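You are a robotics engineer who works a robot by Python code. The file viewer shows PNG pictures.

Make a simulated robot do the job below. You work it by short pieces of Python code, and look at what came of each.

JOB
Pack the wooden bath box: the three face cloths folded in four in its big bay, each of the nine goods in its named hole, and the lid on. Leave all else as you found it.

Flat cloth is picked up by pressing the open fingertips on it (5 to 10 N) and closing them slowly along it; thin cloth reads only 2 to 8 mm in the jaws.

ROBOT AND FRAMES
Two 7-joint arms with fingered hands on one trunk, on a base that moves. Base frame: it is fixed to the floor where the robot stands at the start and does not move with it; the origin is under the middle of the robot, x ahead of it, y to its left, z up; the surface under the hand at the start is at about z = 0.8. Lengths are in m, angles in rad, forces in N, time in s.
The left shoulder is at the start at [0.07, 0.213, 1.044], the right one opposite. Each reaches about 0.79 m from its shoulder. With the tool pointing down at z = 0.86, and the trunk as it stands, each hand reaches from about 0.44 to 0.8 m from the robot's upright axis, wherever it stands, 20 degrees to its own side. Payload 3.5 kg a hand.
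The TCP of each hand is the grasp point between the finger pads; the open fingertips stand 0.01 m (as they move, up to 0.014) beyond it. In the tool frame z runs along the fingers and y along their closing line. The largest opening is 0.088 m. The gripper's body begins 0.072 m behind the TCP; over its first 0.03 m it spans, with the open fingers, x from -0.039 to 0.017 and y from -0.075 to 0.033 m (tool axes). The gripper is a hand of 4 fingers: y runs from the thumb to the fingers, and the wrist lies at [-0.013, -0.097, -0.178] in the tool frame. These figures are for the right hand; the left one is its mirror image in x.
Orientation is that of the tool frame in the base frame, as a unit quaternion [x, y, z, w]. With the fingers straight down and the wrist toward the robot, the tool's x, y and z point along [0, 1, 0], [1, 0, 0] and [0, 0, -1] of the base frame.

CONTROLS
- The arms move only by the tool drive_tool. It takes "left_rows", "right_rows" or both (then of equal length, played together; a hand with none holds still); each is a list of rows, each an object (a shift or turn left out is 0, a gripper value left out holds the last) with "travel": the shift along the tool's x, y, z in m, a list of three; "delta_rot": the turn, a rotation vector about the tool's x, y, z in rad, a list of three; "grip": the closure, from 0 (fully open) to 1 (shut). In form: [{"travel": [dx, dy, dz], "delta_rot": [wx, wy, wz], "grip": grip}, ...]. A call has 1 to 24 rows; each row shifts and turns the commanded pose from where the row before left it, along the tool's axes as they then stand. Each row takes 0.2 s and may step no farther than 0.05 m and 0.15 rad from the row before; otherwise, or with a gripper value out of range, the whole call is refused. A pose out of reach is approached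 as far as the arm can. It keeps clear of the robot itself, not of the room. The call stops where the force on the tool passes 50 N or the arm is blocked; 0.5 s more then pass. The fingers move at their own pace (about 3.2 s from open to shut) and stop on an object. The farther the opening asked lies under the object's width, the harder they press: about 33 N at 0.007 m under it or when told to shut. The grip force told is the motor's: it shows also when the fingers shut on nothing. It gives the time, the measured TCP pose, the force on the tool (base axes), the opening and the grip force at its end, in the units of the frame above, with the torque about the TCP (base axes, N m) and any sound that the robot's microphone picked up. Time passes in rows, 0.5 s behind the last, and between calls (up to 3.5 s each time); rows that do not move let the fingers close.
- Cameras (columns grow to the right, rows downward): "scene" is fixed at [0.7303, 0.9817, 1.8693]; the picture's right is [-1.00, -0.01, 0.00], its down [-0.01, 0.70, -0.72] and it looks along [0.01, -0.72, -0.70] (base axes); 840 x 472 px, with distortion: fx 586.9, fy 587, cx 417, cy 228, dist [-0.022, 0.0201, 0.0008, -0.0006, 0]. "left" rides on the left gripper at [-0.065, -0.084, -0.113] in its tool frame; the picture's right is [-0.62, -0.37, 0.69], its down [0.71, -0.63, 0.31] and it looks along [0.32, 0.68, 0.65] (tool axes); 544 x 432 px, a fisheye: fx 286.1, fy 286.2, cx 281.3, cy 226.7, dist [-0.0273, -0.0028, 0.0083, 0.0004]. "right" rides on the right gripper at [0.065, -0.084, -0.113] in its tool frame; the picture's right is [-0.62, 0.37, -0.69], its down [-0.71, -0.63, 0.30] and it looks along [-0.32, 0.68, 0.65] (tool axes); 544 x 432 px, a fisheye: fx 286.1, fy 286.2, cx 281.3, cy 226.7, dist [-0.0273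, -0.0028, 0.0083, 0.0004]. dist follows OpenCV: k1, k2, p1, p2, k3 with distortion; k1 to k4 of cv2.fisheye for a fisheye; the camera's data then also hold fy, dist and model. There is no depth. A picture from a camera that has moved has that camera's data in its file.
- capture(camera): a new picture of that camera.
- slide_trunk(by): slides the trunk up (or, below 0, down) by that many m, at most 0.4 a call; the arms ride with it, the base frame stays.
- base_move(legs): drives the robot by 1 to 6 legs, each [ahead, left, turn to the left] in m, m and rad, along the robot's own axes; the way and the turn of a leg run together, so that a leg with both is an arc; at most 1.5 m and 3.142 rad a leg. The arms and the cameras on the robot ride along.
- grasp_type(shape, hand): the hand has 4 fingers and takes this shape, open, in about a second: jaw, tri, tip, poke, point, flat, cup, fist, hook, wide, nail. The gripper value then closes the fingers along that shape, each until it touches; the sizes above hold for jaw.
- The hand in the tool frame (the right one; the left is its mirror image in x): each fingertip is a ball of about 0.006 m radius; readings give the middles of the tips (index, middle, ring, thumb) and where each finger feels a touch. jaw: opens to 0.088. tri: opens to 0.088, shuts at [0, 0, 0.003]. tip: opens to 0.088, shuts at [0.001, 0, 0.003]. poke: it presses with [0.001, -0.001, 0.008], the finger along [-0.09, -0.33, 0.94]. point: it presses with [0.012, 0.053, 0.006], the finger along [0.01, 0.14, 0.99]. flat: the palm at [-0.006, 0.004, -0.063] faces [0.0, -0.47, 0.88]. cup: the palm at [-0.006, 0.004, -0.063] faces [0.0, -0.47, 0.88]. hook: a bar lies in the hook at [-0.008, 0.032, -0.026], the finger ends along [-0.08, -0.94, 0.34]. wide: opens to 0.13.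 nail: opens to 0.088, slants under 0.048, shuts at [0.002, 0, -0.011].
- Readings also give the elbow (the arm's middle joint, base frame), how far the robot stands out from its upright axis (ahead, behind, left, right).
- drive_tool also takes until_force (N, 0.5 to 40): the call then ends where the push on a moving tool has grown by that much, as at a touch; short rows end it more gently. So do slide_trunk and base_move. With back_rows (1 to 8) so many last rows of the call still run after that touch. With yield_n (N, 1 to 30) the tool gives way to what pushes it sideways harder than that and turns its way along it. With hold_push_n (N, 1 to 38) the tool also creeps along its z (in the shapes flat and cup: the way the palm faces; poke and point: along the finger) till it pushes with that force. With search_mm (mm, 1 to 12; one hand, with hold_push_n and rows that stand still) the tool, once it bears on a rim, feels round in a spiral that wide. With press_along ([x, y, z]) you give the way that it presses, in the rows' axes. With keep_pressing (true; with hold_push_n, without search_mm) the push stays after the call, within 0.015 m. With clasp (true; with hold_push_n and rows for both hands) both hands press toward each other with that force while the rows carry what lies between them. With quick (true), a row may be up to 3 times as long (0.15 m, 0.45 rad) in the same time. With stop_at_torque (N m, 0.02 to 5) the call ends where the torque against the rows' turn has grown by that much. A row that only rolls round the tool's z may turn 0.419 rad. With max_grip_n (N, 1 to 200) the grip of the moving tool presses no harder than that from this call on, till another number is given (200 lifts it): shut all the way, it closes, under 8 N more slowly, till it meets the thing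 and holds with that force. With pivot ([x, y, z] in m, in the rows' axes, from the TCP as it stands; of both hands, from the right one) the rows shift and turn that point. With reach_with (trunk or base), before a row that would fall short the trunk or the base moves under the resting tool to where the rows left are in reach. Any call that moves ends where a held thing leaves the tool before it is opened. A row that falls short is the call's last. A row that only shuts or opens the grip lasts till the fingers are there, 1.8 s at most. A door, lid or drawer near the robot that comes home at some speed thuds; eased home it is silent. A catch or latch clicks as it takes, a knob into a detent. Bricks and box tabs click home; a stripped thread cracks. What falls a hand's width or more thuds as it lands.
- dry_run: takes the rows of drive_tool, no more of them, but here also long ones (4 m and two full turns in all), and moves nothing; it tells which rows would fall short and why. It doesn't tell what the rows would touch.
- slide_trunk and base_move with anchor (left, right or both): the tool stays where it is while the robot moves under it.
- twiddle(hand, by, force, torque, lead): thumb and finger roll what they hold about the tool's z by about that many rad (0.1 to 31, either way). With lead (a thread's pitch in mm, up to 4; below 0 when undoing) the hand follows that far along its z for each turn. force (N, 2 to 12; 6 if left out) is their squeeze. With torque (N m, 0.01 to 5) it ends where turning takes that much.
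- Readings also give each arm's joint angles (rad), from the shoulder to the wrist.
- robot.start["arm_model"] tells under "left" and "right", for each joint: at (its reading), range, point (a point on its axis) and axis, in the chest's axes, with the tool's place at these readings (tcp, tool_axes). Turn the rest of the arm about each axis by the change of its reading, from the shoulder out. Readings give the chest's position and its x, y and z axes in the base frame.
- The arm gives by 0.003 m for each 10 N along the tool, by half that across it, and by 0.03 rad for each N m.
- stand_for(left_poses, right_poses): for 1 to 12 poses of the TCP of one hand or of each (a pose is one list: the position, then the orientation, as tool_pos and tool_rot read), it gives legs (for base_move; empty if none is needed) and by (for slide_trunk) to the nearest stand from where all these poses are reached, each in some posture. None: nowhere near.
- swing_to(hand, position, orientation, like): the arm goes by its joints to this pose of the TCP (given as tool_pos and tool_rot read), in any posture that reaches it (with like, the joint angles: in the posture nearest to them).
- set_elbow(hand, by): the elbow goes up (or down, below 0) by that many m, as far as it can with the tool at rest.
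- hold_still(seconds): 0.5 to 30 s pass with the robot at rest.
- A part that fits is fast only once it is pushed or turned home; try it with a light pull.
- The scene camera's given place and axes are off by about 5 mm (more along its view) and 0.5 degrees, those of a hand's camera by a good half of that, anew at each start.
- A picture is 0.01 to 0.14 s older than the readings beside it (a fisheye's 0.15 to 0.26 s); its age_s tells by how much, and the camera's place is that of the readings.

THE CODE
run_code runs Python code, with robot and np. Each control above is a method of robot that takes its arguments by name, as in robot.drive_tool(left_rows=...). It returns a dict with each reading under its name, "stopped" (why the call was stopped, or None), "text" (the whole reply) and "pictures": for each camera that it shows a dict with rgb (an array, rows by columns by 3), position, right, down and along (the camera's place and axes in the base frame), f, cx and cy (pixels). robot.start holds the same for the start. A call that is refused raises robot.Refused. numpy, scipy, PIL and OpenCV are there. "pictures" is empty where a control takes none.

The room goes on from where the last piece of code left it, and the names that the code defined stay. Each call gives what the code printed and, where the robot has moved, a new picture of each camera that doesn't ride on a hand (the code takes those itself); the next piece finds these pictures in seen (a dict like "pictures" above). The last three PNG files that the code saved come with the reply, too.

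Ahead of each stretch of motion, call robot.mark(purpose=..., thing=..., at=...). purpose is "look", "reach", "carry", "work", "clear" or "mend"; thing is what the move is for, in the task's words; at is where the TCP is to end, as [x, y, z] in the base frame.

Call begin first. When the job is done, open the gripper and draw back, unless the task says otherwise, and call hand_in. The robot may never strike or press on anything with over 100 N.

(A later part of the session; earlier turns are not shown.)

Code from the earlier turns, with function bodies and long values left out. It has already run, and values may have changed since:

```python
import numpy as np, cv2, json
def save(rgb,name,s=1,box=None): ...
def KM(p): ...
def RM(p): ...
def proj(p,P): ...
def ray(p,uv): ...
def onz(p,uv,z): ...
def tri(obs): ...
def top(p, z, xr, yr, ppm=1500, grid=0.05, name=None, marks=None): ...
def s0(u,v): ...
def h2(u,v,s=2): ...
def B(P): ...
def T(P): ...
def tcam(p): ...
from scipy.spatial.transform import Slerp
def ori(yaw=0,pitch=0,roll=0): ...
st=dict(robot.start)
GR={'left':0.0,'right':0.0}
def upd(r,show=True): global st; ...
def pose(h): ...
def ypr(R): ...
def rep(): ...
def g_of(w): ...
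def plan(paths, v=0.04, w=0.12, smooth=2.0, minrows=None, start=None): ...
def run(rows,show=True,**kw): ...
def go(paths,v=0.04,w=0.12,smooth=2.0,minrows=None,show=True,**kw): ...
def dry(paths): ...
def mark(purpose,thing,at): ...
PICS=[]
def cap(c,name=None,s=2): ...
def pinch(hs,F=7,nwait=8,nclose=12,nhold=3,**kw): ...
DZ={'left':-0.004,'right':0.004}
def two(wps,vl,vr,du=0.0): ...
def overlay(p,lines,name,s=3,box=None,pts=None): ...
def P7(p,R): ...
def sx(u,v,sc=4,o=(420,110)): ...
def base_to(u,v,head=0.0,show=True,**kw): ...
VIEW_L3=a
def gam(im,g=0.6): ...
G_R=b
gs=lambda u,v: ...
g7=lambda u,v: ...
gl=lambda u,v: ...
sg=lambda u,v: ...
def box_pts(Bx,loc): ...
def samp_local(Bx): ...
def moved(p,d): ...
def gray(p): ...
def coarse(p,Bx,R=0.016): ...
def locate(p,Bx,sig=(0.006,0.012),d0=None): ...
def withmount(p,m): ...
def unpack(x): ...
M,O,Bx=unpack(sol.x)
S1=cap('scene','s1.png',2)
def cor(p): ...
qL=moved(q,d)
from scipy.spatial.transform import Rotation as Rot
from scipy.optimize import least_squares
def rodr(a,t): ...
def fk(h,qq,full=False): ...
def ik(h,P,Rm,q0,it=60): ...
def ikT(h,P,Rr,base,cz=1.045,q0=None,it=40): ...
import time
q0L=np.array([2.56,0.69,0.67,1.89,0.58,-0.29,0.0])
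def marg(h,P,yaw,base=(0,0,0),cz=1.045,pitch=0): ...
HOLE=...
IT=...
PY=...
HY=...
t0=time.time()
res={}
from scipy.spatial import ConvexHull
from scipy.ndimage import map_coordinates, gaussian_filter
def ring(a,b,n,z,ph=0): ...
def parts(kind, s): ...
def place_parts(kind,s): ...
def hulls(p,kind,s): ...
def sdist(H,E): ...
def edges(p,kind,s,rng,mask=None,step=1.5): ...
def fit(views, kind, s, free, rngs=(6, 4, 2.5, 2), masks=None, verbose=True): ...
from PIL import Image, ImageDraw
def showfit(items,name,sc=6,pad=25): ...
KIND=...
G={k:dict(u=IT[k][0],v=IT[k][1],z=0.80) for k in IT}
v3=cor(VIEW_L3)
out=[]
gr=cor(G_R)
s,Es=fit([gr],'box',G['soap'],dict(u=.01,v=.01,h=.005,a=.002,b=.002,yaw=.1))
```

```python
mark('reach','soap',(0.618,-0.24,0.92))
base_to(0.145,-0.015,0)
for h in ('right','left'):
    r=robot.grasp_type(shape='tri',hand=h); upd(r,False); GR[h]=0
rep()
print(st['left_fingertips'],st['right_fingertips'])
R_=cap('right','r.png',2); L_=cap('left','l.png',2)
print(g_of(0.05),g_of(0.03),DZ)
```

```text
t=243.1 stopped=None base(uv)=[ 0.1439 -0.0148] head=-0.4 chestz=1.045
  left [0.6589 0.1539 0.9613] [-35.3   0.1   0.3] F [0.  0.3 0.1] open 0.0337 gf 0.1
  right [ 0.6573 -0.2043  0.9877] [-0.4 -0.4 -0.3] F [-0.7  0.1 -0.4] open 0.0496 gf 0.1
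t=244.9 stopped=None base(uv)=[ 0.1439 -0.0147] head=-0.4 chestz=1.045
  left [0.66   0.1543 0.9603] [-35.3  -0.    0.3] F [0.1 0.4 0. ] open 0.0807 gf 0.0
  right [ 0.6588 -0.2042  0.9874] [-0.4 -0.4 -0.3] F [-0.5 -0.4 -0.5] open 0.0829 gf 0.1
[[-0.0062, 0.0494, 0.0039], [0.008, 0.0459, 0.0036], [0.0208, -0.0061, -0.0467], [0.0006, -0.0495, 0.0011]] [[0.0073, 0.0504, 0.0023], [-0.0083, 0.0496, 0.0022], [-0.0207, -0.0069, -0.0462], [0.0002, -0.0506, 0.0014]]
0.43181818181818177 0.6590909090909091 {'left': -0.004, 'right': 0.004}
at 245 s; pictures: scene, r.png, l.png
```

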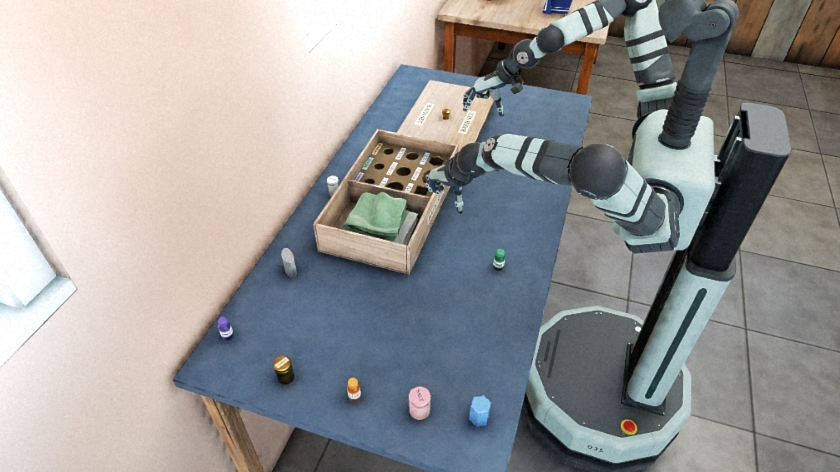

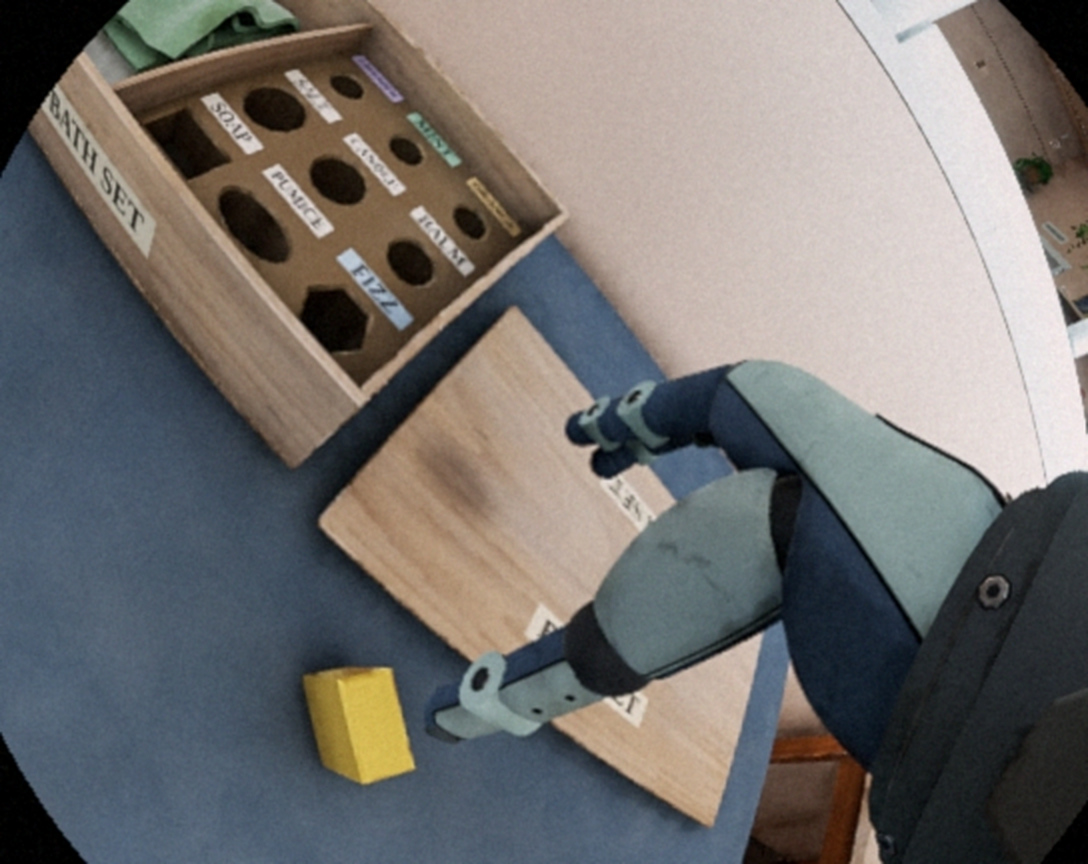

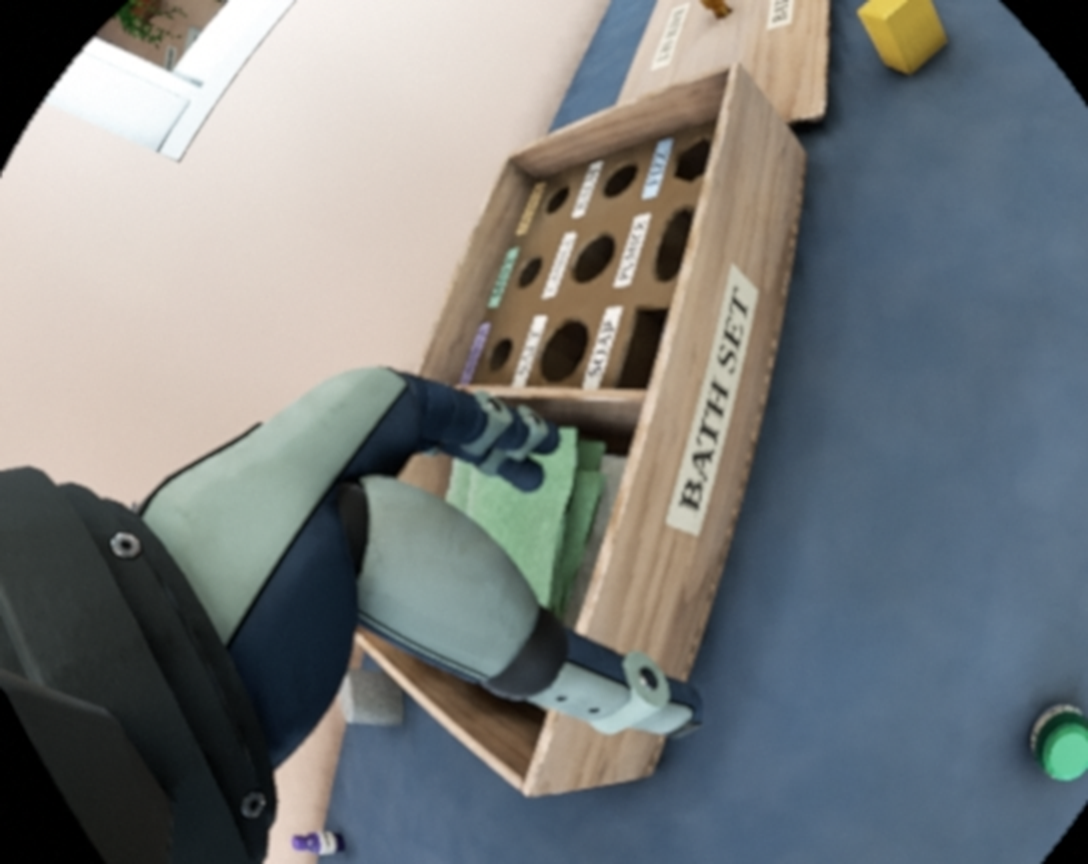

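```python
def reg(p,verbose=True):
    q=cor(p); d,n,rms,obs=locate(q,Bx)
    if verbose: print('reg',p['cam'],np.round(d[:3]*1000,1),np.round(np.degrees(d[3:]),2),n,round(rms,2))
    return moved(q,d),d,n,rms
qR,dR,n,rms=reg(R_); qL,dL,n,rms=reg(L_)
s,Es=fit([qR,qL],'box',G['soap'],dict(u=.01,v=.01,z=.003,h=.005,a=.002,b=.002,yaw=.1))
s2,Es2=fit([cor(R_)],'box',s,dict(u=.01,v=.01,z=.003,yaw=.1))
G['soap']=s
showfit([(qR,'box',s,Es[0]),(qL,'box',s,Es[1])],'fit.png',pad=12)
A_R=R_;A_L=L_
```

```text
Traceback (most recent call last):
  File "code79", line 5, in <module>
    qR,dR,n,rms=reg(R_); qL,dL,n,rms=reg(L_)
                ~~~^^^^
  File "code79", line 2, in reg
    q=cor(p); d,n,rms,obs=locate(q,Bx)
                          ~~~~~~^^^^^^
  File "code68", line 44, in locate
    ok,obs,n=edges(moved(p,d),Bx,rng)
             ~~~~~^^^^^^^^^^^^^^^^^^^
TypeError: edges() missing 1 required positional argument: 'rng'
at 245 s; pictures: none, as the robot has not moved
```

```python
import linecache
sil_edges=edges
src=''.join(linecache.getlines('code68'))
a=src.index('def edges'); b=src.index('def coarse'); exec(src[a:b].replace('def edges','def lab_edges'),globals())
a=src.index('def locate'); b=src.index('VIEWS=[]'); exec(src[a:b].replace('edges(','lab_edges('),globals())
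qR,dR,n,rms=reg(R_); qL,dL,n,rms=reg(L_)
s,Es=fit([qR,qL],'box',G['soap'],dict(u=.01,v=.01,z=.003,h=.005,a=.002,b=.002,yaw=.1))
s2,Es2=fit([cor(R_)],'box',s,dict(u=.01,v=.01,z=.003,yaw=.1))
G['soap']=s
showfit([(qR,'box',s,Es[0]),(qL,'box',s,Es[1])],'fit.png',pad=12)
A_R=R_;A_L=L_
for nm in ('go','plan','run'):
    f=globals()[nm]; L=linecache.getlines(f.__code__.co_filename); i=f.__code__.co_firstlineno-1; j=i+1
    while j<len(L) and (L[j].startswith(' ') or not L[j].strip()): j+=1
    print(''.join(L[i:j]))
```

```text
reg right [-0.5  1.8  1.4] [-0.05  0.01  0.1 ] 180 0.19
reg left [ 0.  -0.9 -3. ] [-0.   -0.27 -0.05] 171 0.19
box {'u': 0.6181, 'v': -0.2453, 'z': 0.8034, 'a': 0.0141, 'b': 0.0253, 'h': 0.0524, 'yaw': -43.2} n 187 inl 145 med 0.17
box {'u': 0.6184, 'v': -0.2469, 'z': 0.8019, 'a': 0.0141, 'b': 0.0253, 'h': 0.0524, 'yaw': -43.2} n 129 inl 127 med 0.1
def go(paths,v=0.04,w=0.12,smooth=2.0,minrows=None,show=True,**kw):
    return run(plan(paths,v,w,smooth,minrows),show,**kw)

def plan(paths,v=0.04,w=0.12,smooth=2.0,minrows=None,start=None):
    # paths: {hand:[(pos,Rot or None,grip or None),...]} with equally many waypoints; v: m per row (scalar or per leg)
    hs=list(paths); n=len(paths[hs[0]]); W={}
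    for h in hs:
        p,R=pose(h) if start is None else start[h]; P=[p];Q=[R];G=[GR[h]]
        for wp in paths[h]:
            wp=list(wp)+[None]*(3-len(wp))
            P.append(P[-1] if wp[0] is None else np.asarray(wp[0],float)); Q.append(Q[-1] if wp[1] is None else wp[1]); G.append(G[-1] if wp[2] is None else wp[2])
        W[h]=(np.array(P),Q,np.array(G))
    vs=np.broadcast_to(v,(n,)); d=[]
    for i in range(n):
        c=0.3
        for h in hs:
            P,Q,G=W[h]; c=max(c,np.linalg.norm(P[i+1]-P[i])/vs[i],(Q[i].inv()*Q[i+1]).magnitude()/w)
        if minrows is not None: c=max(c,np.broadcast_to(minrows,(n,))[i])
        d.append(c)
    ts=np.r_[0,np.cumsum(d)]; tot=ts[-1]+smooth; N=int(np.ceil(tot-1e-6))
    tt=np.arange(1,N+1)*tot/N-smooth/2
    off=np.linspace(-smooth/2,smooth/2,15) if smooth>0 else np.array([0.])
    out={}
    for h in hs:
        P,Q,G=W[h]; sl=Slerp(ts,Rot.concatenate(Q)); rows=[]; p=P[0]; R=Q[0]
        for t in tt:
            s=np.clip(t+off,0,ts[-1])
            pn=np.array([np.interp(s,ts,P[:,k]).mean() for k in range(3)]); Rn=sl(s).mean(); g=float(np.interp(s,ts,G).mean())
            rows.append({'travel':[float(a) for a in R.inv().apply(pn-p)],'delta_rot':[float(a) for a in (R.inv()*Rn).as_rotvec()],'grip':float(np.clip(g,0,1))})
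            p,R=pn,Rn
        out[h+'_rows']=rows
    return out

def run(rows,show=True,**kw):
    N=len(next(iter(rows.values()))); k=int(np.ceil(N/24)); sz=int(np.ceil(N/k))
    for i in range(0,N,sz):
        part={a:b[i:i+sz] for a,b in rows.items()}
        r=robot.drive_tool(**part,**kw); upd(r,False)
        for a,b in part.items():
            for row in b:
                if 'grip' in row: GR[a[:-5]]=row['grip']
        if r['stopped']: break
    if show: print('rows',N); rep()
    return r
at 245 s; pictures: fit.png
```

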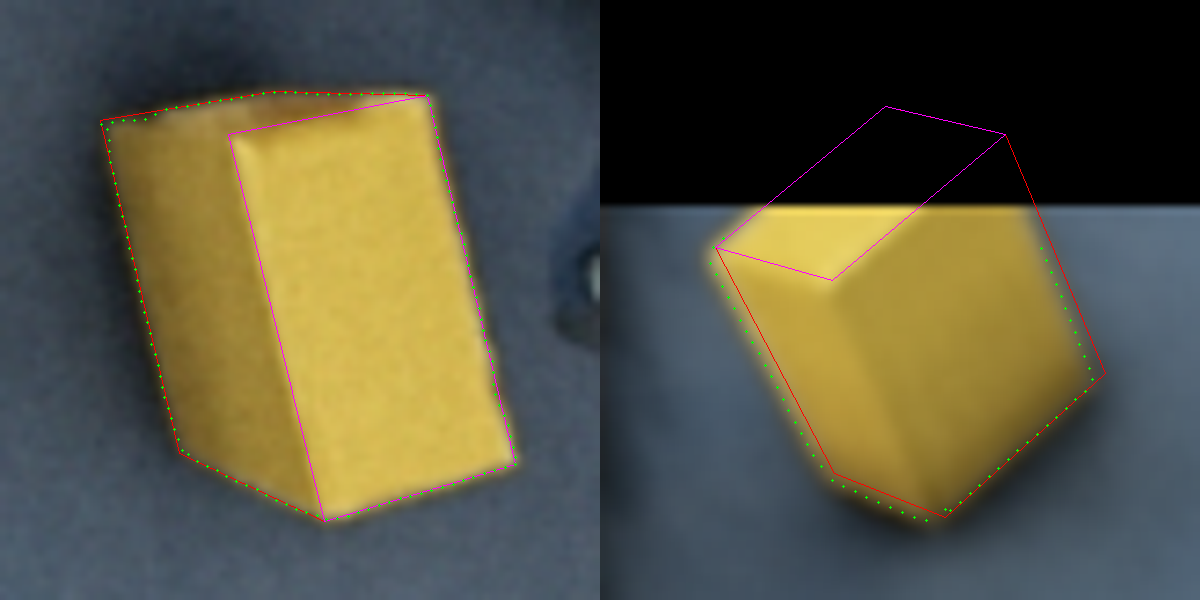

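```python
def mg(h,P,R,base=None,cz=1.045):
    base=base or (0.1439,-0.0147,-0.4)
    qq,err,m,pts=ikT(h,P,R,base,cz,q0L if h=='left' else np.array([2.6,0.6,0.6,1.9,0.6,-0.2,0]),50)
    return (round(float(m.min()),2),int(m.argmin())+1) if err<1e-3 else ('x',round(float(err),3))
for roll in (-20,-10,0,10,20):
    print(roll, np.round(ori(0,0,roll).apply([0,0,1]),2),'place',mg('left',(0.761,-0.103,0.878),ori(0,0,roll)),mg('left',(0.761,-0.103,0.96),ori(0,0,roll)),'pick0',mg('left',(0.459,0.583,0.845),ori(0,0,roll)),'pick60',mg('left',(0.459,0.583,0.845),ori(60,0,roll)))
print('soap place',mg('right',(0.761,0.04,0.878),ori(0)),mg('right',(0.761,0.04,0.96),ori(0)))
for y in (-45,-30,-15,0): print('salt place',y,mg('left',(0.833,0.04,0.878),ori(y)),mg('left',(0.833,0.04,0.96),ori(y)))
for y in (-75,-60,-45,-30): print('mint pick',y,mg('left',(0.514,0.182,0.848),ori(y)),mg('left',(0.514,0.182,0.95),ori(y)))
for y in (-30,0,30,60): print('salt pick',y,mg('left',(0.575,0.606,0.848),ori(y)),mg('left',(0.575,0.606,0.95),ori(y)))
dry({'left':[((0.761,0.0,0.96),ori(-10),None),((0.761,-0.103,0.96),ori(0),None),((0.761,-0.103,0.878),ori(0),None)],'right':[((0.66,-0.35,0.987),ori(0),None)]*3})
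```

```text
-20 [ 0.   -0.34 -0.94] place (0.36, 2) (0.33, 2) pick0 (0.31, 5) pick60 (0.46, 2)
-10 [ 0.   -0.17 -0.98] place (0.22, 2) (0.17, 2) pick0 (0.36, 5) pick60 (0.5, 1)
0 [ 0.  0. -1.] place (0.02, 2) ('x', 0.013) pick0 (0.39, 1) pick60 (0.48, 1)
10 [ 0.    0.17 -0.98] place ('x', 0.092) ('x', 0.106) pick0 (0.43, 1) pick60 (0.44, 1)
20 [ 0.    0.34 -0.94] place ('x', 0.179) ('x', 0.18) pick0 (0.47, 1) pick60 (0.39, 1)
soap place (0.15, 2) (0.1, 2)
salt place -45 (0.45, 2) (0.42, 2)
salt place -30 (0.45, 2) (0.41, 2)
salt place -15 (0.4, 2) (0.36, 2)
salt place 0 (0.32, 2) (0.26, 2)
mint pick -75 (0.25, 4) (0.31, 4)
mint pick -60 (0.15, 4) (0.21, 4)
mint pick -45 (0.05, 4) (0.11, 4)
mint pick -30 ('x', 0.016) (0.02, 4)
salt pick -30 (0.44, 1) (0.34, 1)
salt pick 0 (0.33, 1) ('x', 0.041)
salt pick 30 (0.39, 1) (0.16, 1)
salt pick 60 (0.26, 1) (0.09, 1)
left hand would fall short: row 2 (row 2: the arm would meet the robot's body; short by 0.023 m and 0.035 rad; the last pose is in reach with the trunk moved by -0.05 m; with reach_with the robot looks for a place from which the rows are in reach)
left fingertips at the last pose, as now bent (base frame): [[0.736, -0.356, 0.876], [0.742, -0.343, 0.876], [0.693, -0.312, 0.925], [0.644, -0.318, 0.878]]
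right fingertips at the last pose, as now bent (base frame): [[0.569, -0.546, 0.985], [0.564, -0.56, 0.983], [0.507, -0.555, 1.032], [0.472, -0.522, 0.985]]
at 245 s; pictures: scene
```

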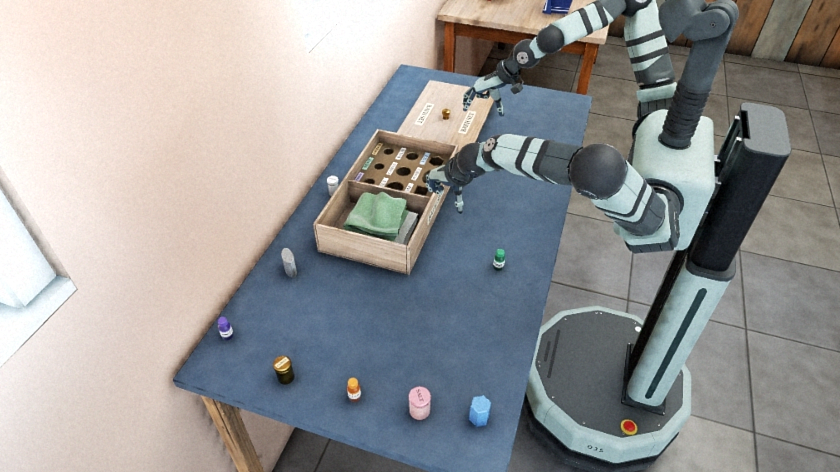

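```python
def dry2(paths):
    rows=plan(paths,v=10,w=10,smooth=0)
    # one long row for each waypoint
    out={}
    for h in paths:
        p,R=pose(h); rr=[]
        for wp in paths[h]:
            pn=np.array(wp[0],float); Rn=wp[1] if wp[1] is not None else R
            rr.append({'travel':[float(a) for a in R.inv().apply(pn-p)],'delta_rot':[float(a) for a in (R.inv()*Rn).as_rotvec()]}); p,R=pn,Rn
        out[h+'_rows']=rr
    t=robot.dry_run(**out)['text']; print('\n'.join(l for l in t.split('\n') if 'fingertips' not in l))
dry2({'left':[((0.56,0.42,0.95),ori(10,0,-10)),((0.459,0.583,0.92),ori(60,0,-15)),((0.459,0.583,0.845),ori(60,0,-15)),((0.459,0.583,0.92),ori(60,0,-15)),((0.60,0.36,0.95),ori(20,0,-15)),((0.70,0.1,0.96),ori(0,0,-15)),((0.761,-0.103,0.96),ori(0,0,-15)),((0.761,-0.103,0.878),ori(0,0,-15))],'right':[((0.66,-0.38,0.987),ori(0))]*8})
dry2({'left':[((0.56,0.42,0.95),ori(-10,0,-10)),((0.459,0.583,0.92),ori(0,0,-15)),((0.459,0.583,0.845),ori(0,0,-15)),((0.459,0.583,0.92),ori(0,0,-15)),((0.60,0.36,0.95),ori(0,0,-15)),((0.70,0.1,0.96),ori(0,0,-15)),((0.761,-0.103,0.96),ori(0,0,-15)),((0.761,-0.103,0.878),ori(0,0,-15))],'right':[((0.66,-0.38,0.987),ori(0))]*8})
dry2({'right':[((0.619,-0.245,0.90),ori(-43,0,10)),((0.619,-0.245,0.847),ori(-43,0,10)),((0.619,-0.245,0.93),ori(-43,0,10)),((0.68,-0.1,0.965),ori(-20,0,10)),((0.761,0.04,0.955),ori(0,0,10)),((0.761,0.04,0.878),ori(0,0,10))],'left':[((0.56,0.42,0.95),ori(0))]*6})
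```

```text
left hand would fall short: row 7 (row 7: the arm would meet the robot's body; short by 0.019 m and 0.0 rad; another posture of the arm reaches the last pose; with reach_with the robot looks for a place from which the rows are in reach)
every row is in reach
every row is in reach
at 245 s; pictures: scene
```

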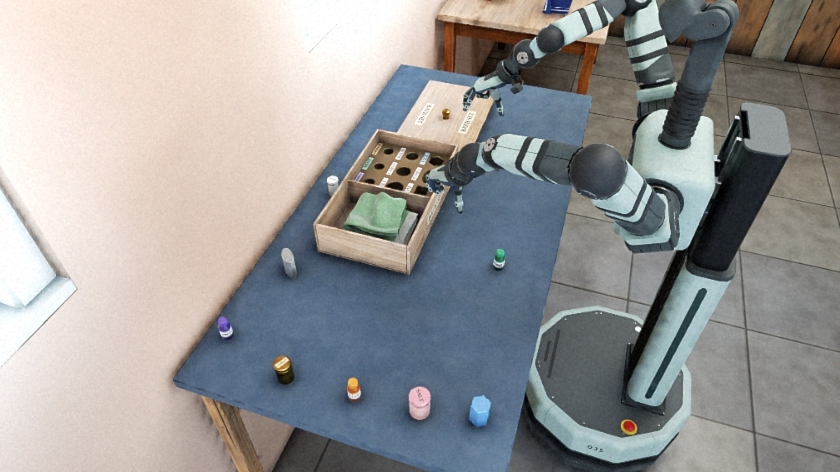

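```python
mark('reach','soap and fizz',(0.619,-0.245,0.895))
go({'right':[((0.635,-0.23,0.945),ori(-25,0,6),g_of(0.06)),((0.619,-0.245,0.895),ori(-43.2,0,10),g_of(0.05))],
    'left':[((0.55,0.42,0.955),ori(-15,0,-9),g_of(0.065)),((0.459,0.583,0.90),ori(0,0,-15),g_of(0.058))]},v=0.045)
robot.hold_still(seconds=0.5)
R_=cap('right','r.png',2); L_=cap('left','l.png',2)
print(st['left_fingertips'],st['right_fingertips'])
```

```text
rows 13
t=247.2 stopped=None base(uv)=[ 0.1439 -0.0148] head=-0.4 chestz=1.045
  left [0.5587 0.3995 0.9544] [-16.5   0.2  -8.3] F [-0.3  0.3 -0.1] open 0.0592 gf 0.0
  right [ 0.6331 -0.2314  0.9393] [-26.7  -0.1   6.4] F [-0.7 -0.1 -0.4] open 0.0644 gf 20.4
  | left hand out of reach, approached as far as the arm can: row 8 (row 8: joint 1, 5 at its end (1 is at the shoulder); short by 0.041 m and 0.052 rad) | left joints allow a turn about the tool's z of: [3.316, 0.0] | right joints allow a turn about the tool's z of: [1.92, -4.363]
[[-0.0072, 0.0364, 0.0038], [0.0087, 0.0331, 0.0019], [0.0211, -0.0059, -0.048], [0.0001, -0.0298, 0.0027]] [[0.0067, 0.0396, 0.0043], [-0.0082, 0.0367, 0.0025], [-0.0207, -0.0069, -0.0462], [0.0005, -0.0362, 0.0025]]
at 248 s; pictures: scene, r.png, l.png
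```

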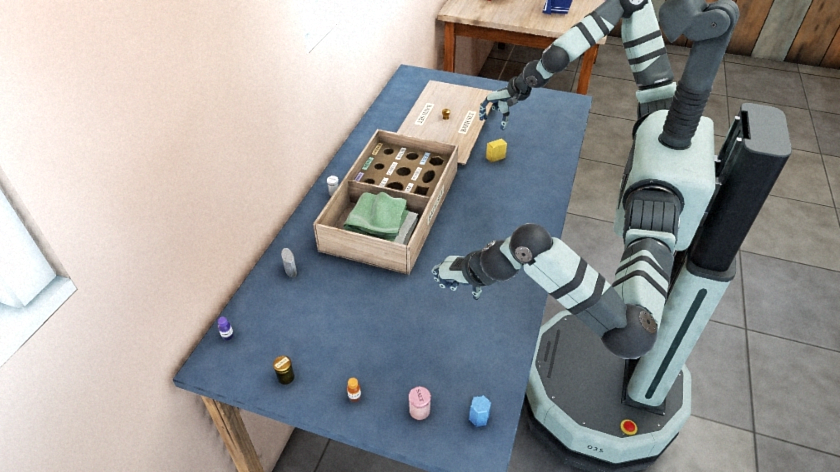

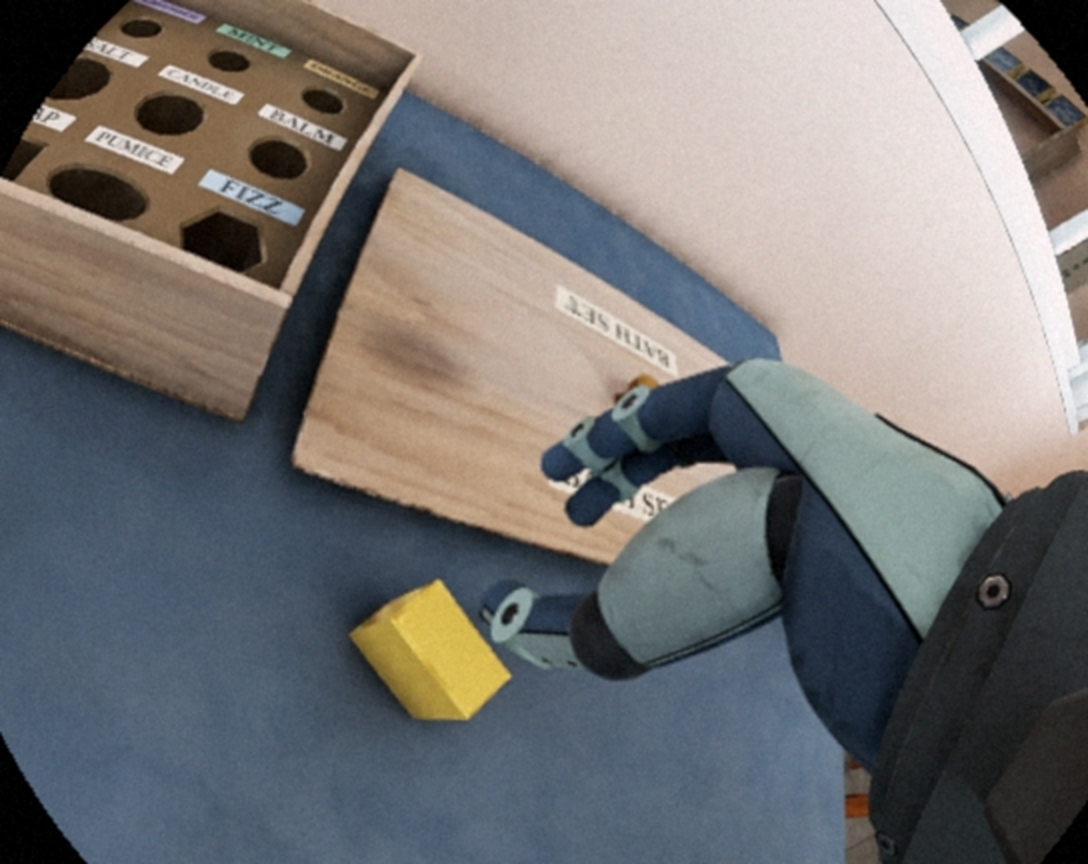

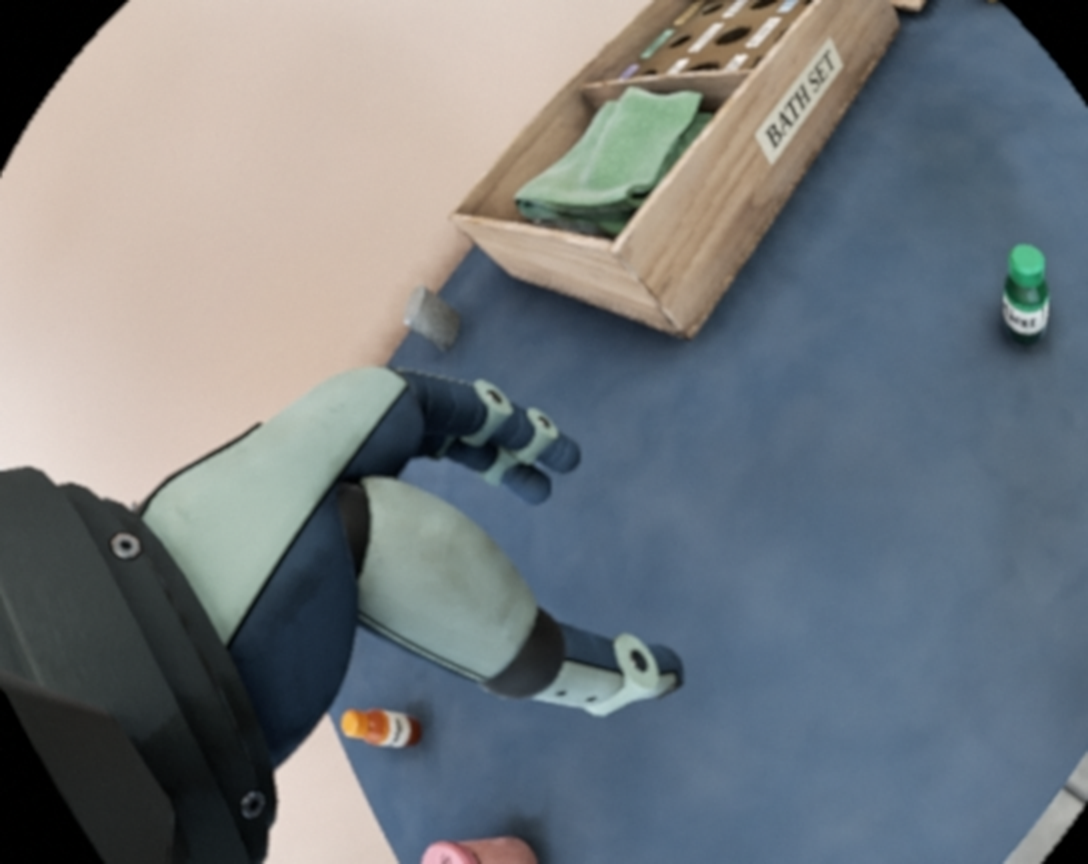

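```python
r=robot.hold_still(seconds=0.5) if False else None
print(st['left_joint angles'],st['left_elbow'],GR)
def chk(paths,**kw):
    rows=plan(paths,**kw); N=len(next(iter(rows.values())))
    if N>24:
        # merge pairs of rows
        k=int(np.ceil(N/24)); new={}
        for a,b in rows.items():
            rr=[]
            for i in range(0,N,k):
                p=np.zeros(3);R=Rot.identity()
                for row in b[i:i+k]: p=p+R.apply(row['travel']); R=R*Rot.from_rotvec(row['delta_rot'])
                rr.append({'travel':[float(x) for x in p],'delta_rot':[float(x) for x in R.as_rotvec()]})
            new[a]=rr
        rows=new
    t=robot.dry_run(**rows)['text']; t='\n'.join(l for l in t.split('\n') if 'fingertips' not in l)
    return t
def goc(paths,v=0.045,w=0.12,smooth=2.0,minrows=None,**kw):
    t=chk(paths,v=v,w=w,smooth=smooth,minrows=minrows)
    if not t.startswith('every row'): raise RuntimeError(t)
    return go(paths,v,w,smooth,minrows,**kw)
for mid,ym in (((0.58,0.48,0.93),-15),((0.57,0.50,0.915),-15),((0.60,0.5,0.93),-10),((0.55,0.52,0.91),-25),((0.58,0.52,0.92),10)):
  for ye in (0,):
    print(mid,ym,chk({'left':[(mid,ori(ym,0,-12)),((0.459,0.583,0.895),ori(ye,0,-15)),((0.459,0.583,0.845),None)]},v=0.045))
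```

```text
[2.979, 1.557, 0.738, 1.805, 1.466, -0.274, -1.461] [0.382, 0.3931, 1.0652] {'left': 0.34090909090909083, 'right': 0.4318181818181817}
(0.58, 0.48, 0.93) -15 left hand would fall short: row 4, 5, 6, 7 (row 4: joint 1, 5 at its end (1 is at the shoulder); short by 0.019 m and 0.035 rad; another posture of the arm reaches the last pose; with reach_with the robot looks for a place from which the rows are in reach)
(0.57, 0.5, 0.915) -15 left hand would fall short: row 4, 5, 6, 7 (row 4: joint 1, 5 at its end (1 is at the shoulder); short by 0.01 m and 0.017 rad; another posture of the arm reaches the last pose; with reach_with the robot looks for a place from which the rows are in reach)
(0.6, 0.5, 0.93) -10 left hand would fall short: row 6, 7, 8 (row 6: joint 1, 5 at its end (1 is at the shoulder); short by 0.042 m and 0.052 rad; another posture of the arm reaches the last pose; with reach_with the robot looks for a place from which the rows are in reach)
(0.55, 0.52, 0.91) -25 left hand would fall short: row 2, 3, 4, 5, 6, 7, 8 (row 2: joint 1, 5 at its end (1 is at the shoulder); short by 0.031 m and 0.035 rad; another posture of the arm reaches the last pose; with reach_with the robot looks for a place from which the rows are in reach)
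(0.58, 0.52, 0.92) 10 every row is in reach
at 248 s; pictures: scene
```

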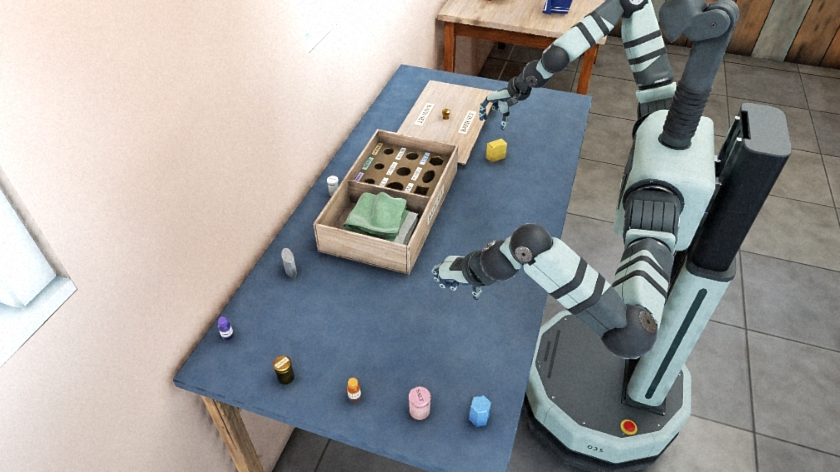

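```python
b0=(0.1439,-0.0147,-0.4)
for P,R in (((0.459,0.583,0.845),ori(0,0,-15)),((0.459,0.583,0.895),ori(0,0,-15)),((0.459,0.583,0.845),ori(60,0,-15)),((0.575,0.606,0.845),ori(30,0,0)),((0.575,0.606,0.845),ori(0,0,-15))):
    qq,err,m,pts=ikT('left',P,R,b0,1.045,np.array(st['left_joint angles']),60); print(np.round(qq,2),round(err,4),np.round(pts[3],2))
def C(w): print(chk({'left':w},v=0.045))
for ym,ye in ((15,0),(25,0),(30,60)):
    out=[((0.58,0.51,0.92),ori(ym,0,-13)),((0.459,0.583,0.895),ori(ye,0,-15)),((0.459,0.583,0.845),None),((0.459,0.583,0.885),None)]
    C(out)
    C(out+[((0.58,0.47,0.90),ori(ym,0,-15)),((0.66,0.28,0.95),ori(0,0,-15)),((0.72,0.05,0.965),ori(0,0,-15)),((0.761,-0.103,0.95),ori(0,0,-15)),((0.761,-0.103,0.878),None)])
```

```text
[ 1.24  1.9   1.85  1.39  1.02 -0.58 -1.78] 0.0 [0.   0.5  0.03]
[ 0.96  1.95  2.15  1.39  1.03 -0.67 -1.72] 0.0 [0.   0.5  0.06]
[ 1.38  2.06  1.77  1.97  1.    0.31 -0.58] 0.0 [-0.04  0.49  0.03]
[ 2.16  1.61  1.16  1.41  1.12  0.25 -1.32] 0.0 [ 0.09  0.51 -0.  ]
[ 2.41  1.36  0.49  0.87  0.89 -0.76 -1.73] 0.0 [0.14 0.5  0.04]
every row is in reach
left hand would fall short: row 1 (row 1: joint 1, 5 at its end (1 is at the shoulder); short by 0.013 m and 0.052 rad; another posture of the arm reaches the last pose; with reach_with the robot looks for a place from which the rows are in reach)
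left hand would fall short: row 2 (row 2: joint 1, 5 at its end (1 is at the shoulder); short by 0.007 m and 0.035 rad; another posture of the arm reaches the last pose; with reach_with the robot looks for a place from which the rows are in reach)
left hand would fall short: row 1 (row 1: joint 1, 5 at its end (1 is at the shoulder); short by 0.01 m and 0.052 rad; another posture of the arm reaches the last pose; with reach_with the robot looks for a place from which the rows are in reach)
left hand would fall short: row 2 (row 2: joint 1, 5 at its end (1 is at the shoulder); short by 0.006 m and 0.035 rad; another posture of the arm reaches the last pose; with reach_with the robot looks for a place from which the rows are in reach)
left hand would fall short: row 1 (row 1: joint 1, 5 at its end (1 is at the shoulder); short by 0.009 m and 0.052 rad; another posture of the arm reaches the last pose; with reach_with the robot looks for a place from which the rows are in reach)
at 248 s; pictures: scene
```

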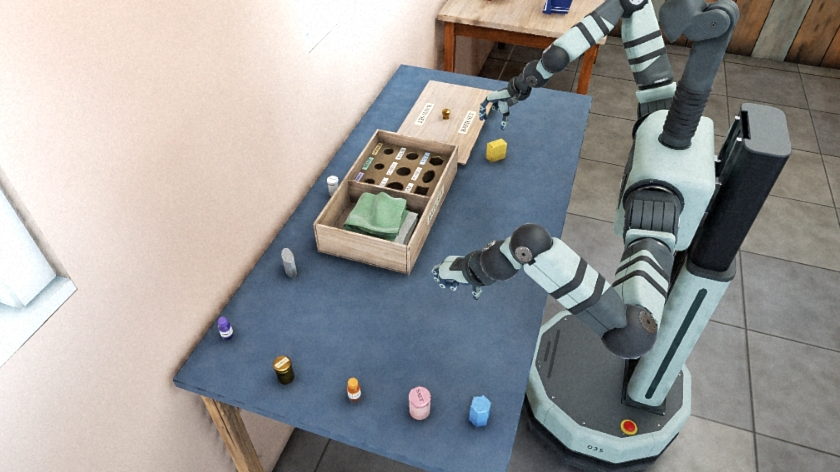

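```python
def track(h,wps,base,cz,q0,n=6):
    qq=np.array(q0); worst=9; out=[]; jump=0
    qq,err,m,pts=ikT(h,wps[0][0],wps[0][1],base,cz,qq,30)
    for (p0,R0),(p1,R1) in zip(wps[:-1],wps[1:]):
        sl=Slerp([0,1],Rot.concatenate([R0,R1])); w=9
        for t in np.arange(1,n+1)/n:
            qn,err,m,pts=ikT(h,np.array(p0)*(1-t)+np.array(p1)*t,sl(t),base,cz,qq,11)
            jump=max(jump,abs(qn-qq).max()); qq=qn
            if err>1e-3: w=min(w,-err); j=0
            elif m.min()<w: w=m.min(); j=m.argmin()+1
        out.append(f'{w:.2f}(j{j}; q2={qq[1]:.1f})')
    print('  ',' '.join(out),'jump',round(jump,2))
for cz in (1.045,1.10,1.15,1.20):
    print(cz)
    dz=cz-1.045
    track('left',[((0.559,0.40,0.954),ori(-16,0,-8)),((0.459,0.583,0.895),ori(0,0,-15)),((0.459,0.583,0.845),ori(0,0,-15)),((0.459,0.583,0.89),ori(0,0,-15)),((0.62,0.3,0.95),ori(0,0,-15)),((0.761,-0.103,0.955),ori(0,0,-15)),((0.761,-0.103,0.878),ori(0,0,-15))],b0,cz,st['left_joint angles'])
    track('left',[((0.761,-0.103,0.93),ori(0,0,-15)),((0.68,0.3,0.93),ori(10,0,0)),((0.575,0.606,0.895),ori(30,0,0)),((0.575,0.606,0.845),ori(30)),((0.575,0.606,0.89),ori(30)),((0.68,0.35,0.96),ori(0)),((0.833,0.04,0.955),ori(-20)),((0.833,0.04,0.878),ori(-20))],b0,cz,q0L)
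    track('left',[((0.833,0.04,0.93),ori(-20)),((0.514,0.182,0.91),ori(-60)),((0.514,0.182,0.848),ori(-60))],b0,cz,q0L)
    track('right',[((0.619,-0.245,0.90),ori(-43,0,10)),((0.619,-0.245,0.847),ori(-43,0,10)),((0.64,-0.2,0.95),ori(-33,0,10)),((0.761,0.04,0.955),ori(0,0,10)),((0.761,0.04,0.878),ori(0,0,10))],b0,cz,st['right_joint angles'])
```

```text
1.045
   -0.04(j0; q2=1.8) 0.07(j5; q2=1.9) 0.41(j5; q2=1.9) 0.03(j5; q2=1.3) 0.03(j5; q2=-0.1) 0.33(j2; q2=-0.1) jump 0.38
   0.40(j1; q2=0.8) 0.02(j1; q2=1.6) 0.20(j5; q2=1.6) 0.19(j5; q2=1.6) 0.15(j5; q2=1.1) 0.35(j5; q2=0.0) 0.43(j2; q2=0.1) jump 0.36
   0.06(j1; q2=1.1) 0.13(j1; q2=1.2) jump 0.42
   0.30(j4; q2=0.4) 0.32(j4; q2=0.4) 0.26(j2; q2=-0.1) 0.27(j2; q2=-0.1) jump 0.23
1.1
   0.08(j5; q2=1.9) 0.22(j5; q2=1.9) 0.42(j5; q2=1.9) 0.27(j5; q2=1.4) 0.24(j5; q2=-0.0) 0.35(j2; q2=-0.0) jump 0.37
   0.46(j2; q2=0.8) 0.16(j1; q2=1.6) 0.36(j5; q2=1.6) 0.37(j5; q2=1.6) 0.32(j5; q2=1.1) 0.45(j5; q2=0.1) 0.48(j2; q2=0.1) jump 0.33
   0.14(j4; q2=1.0) 0.15(j4; q2=1.1) jump 0.4
   0.31(j4; q2=0.3) 0.34(j4; q2=0.3) 0.26(j2; q2=-0.1) 0.27(j2; q2=-0.1) jump 0.22
1.15
   0.27(j5; q2=1.9) 0.42(j5; q2=1.8) 0.54(j5; q2=1.9) 0.49(j5; q2=1.4) 0.37(j2; q2=-0.0) 0.35(j2; q2=-0.0) jump 0.36
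   0.46(j2; q2=0.8) 0.28(j1; q2=1.7) 0.46(j1; q2=1.6) 0.56(j5; q2=1.6) 0.51(j5; q2=1.2) 0.49(j2; q2=0.1) 0.48(j2; q2=0.1) jump 0.31
   0.17(j4; q2=0.9) 0.18(j4; q2=1.0) jump 0.4
   0.35(j4; q2=0.3) 0.38(j4; q2=0.3) 0.25(j2; q2=-0.1) 0.26(j2; q2=-0.1) jump 0.22
1.2
   0.42(j5; q2=1.9) 0.56(j5; q2=1.8) 0.68(j5; q2=1.8) 0.51(j4; q2=1.4) 0.35(j2; q2=-0.0) 0.32(j2; q2=-0.1) jump 0.36
   0.46(j2; q2=0.8) 0.39(j1; q2=1.6) 0.47(j1; q2=1.4) 0.61(j1; q2=1.6) 0.62(j1; q2=1.1) 0.47(j2; q2=0.1) 0.42(j2; q2=0.0) jump 0.31
   0.22(j4; q2=0.9) 0.24(j4; q2=0.9) jump 0.41
   0.42(j4; q2=0.2) 0.42(j4; q2=0.3) 0.25(j2; q2=-0.2) 0.25(j2; q2=-0.1) jump 0.22
at 248 s; pictures: none, as the robot has not moved
```

```python
B_R=R_;B_L=L_
mark('mend','fizz',(0.559,0.40,0.954))
r=robot.slide_trunk(by=0.14,anchor='both'); upd(r)
print(st['left_joint angles'])
out=[((0.459,0.583,0.895),ori(0,0,-15)),((0.459,0.583,0.845),None),((0.459,0.583,0.885),None)]
C(out)
print(chk({'left':out+[((0.62,0.32,0.95),ori(0,0,-15)),((0.72,0.05,0.965),ori(0,0,-15)),((0.761,-0.103,0.95),ori(0,0,-15)),((0.761,-0.103,0.878),None)],'right':[((0.66,-0.38,0.987),ori(0))]*7},v=0.045))
print(chk({'right':[((0.619,-0.245,0.90),ori(-43,0,10)),((0.619,-0.245,0.847),ori(-43,0,10)),((0.619,-0.245,0.93),ori(-43,0,10)),((0.68,-0.1,0.965),ori(-20,0,10)),((0.761,0.04,0.955),ori(0,0,10)),((0.761,0.04,0.878),ori(0,0,10))]}))
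```

```text
t=250.3 stopped=None base(uv)=[ 0.1439 -0.0148] head=-0.4 chestz=1.183
  left [0.5582 0.4004 0.9527] [-16.4   0.1  -8.4] F [-0.3  0.3 -0.1] open 0.0644 gf 0.1
  right [ 0.6335 -0.2309  0.9383] [-26.6   0.    6.3] F [-0.7 -0.1 -0.4] open 0.0577 gf 0.0
[2.831, 1.838, 0.607, 1.868, 1.279, -0.03, -1.641]
every row is in reach
every row is in reach
every row is in reach
at 250 s; pictures: scene
```

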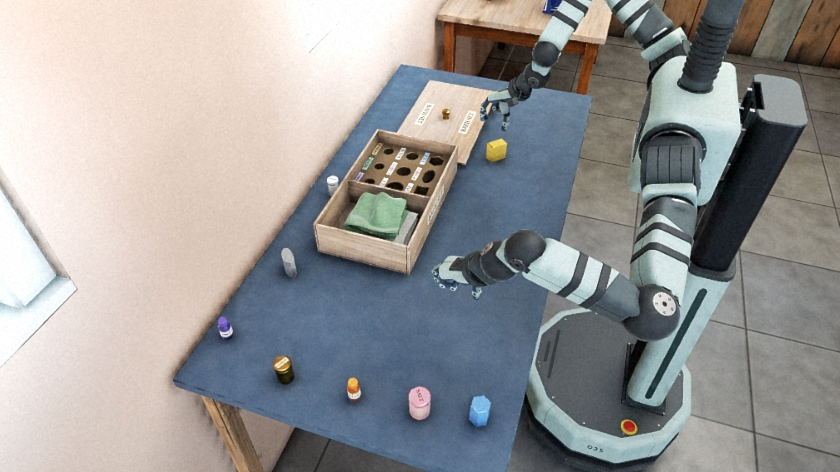

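```python
def tl(p): return withmount(p,M[p['cam']])
mark('reach','soap and fizz',(0.459,0.583,0.895))
goc({'right':[((0.619,-0.245,0.89),ori(-43.2,0,10),g_of(0.05))],'left':[((0.459,0.583,0.895),ori(0,0,-15),g_of(0.058))]},v=0.045)
R_=cap('right','r.png',2); L_=cap('left','l.png',2)
print(st['left_fingertips'],st['right_fingertips'])
s=dict(G['soap']); s.update(u=0.619,v=-0.245,z=0.8043)
s,Es=fit([tl(R_)],'box',s,dict(u=.01,v=.01,z=.003,yaw=.1))
f=dict(G['fizz'],h=0.052,z=0.798)
f,Ef=fit([tl(L_)],'hex',f,dict(u=.01,v=.01,z=.002,h=.002,r=.002,yaw=.1),rngs=(12,8,6,4,2.5,2))
showfit([(tl(R_),'box',s,Es[0]),(tl(L_),'hex',f,Ef[0])],'fit.png',pad=20)
```

```text
rows 7
t=252.8 stopped=None base(uv)=[ 0.1439 -0.0147] head=-0.4 chestz=1.185
  left [0.4598 0.5813 0.8966] [ -0.4   0.2 -15. ] F [-0.2  0.3 -0.1] open 0.0573 gf 0.1
  right [ 0.6187 -0.2463  0.8904] [-43.3   0.2  10.1] F [-0.7 -0.  -0.4] open 0.05 gf 0.1
  | left joints allow a turn about the tool's z of: [1.222, -1.396] | right joints allow a turn about the tool's z of: [3.316, -4.363]
[[-0.0063, 0.034, 0.0034], [0.0085, 0.0353, 0.0033], [0.0204, -0.0059, -0.0471], [-0.0003, -0.0357, 0.0029]] [[0.0074, 0.0308, 0.0032], [-0.0069, 0.0314, 0.0032], [-0.0207, -0.0069, -0.0462], [-0.0005, -0.0305, 0.0021]]
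box {'u': 0.6234, 'v': -0.2487, 'z': 0.8057, 'a': 0.0141, 'b': 0.0253, 'h': 0.0524, 'yaw': -43.8} n 159 inl 148 med 0.12
hex {'u': 0.4616, 'v': 0.5851, 'z': 0.7982, 'r': 0.0206, 'h': 0.0529, 'yaw': -2.3} n 124 inl 104 med 0.28
at 253 s; pictures: scene, r.png, l.png, fit.png
```

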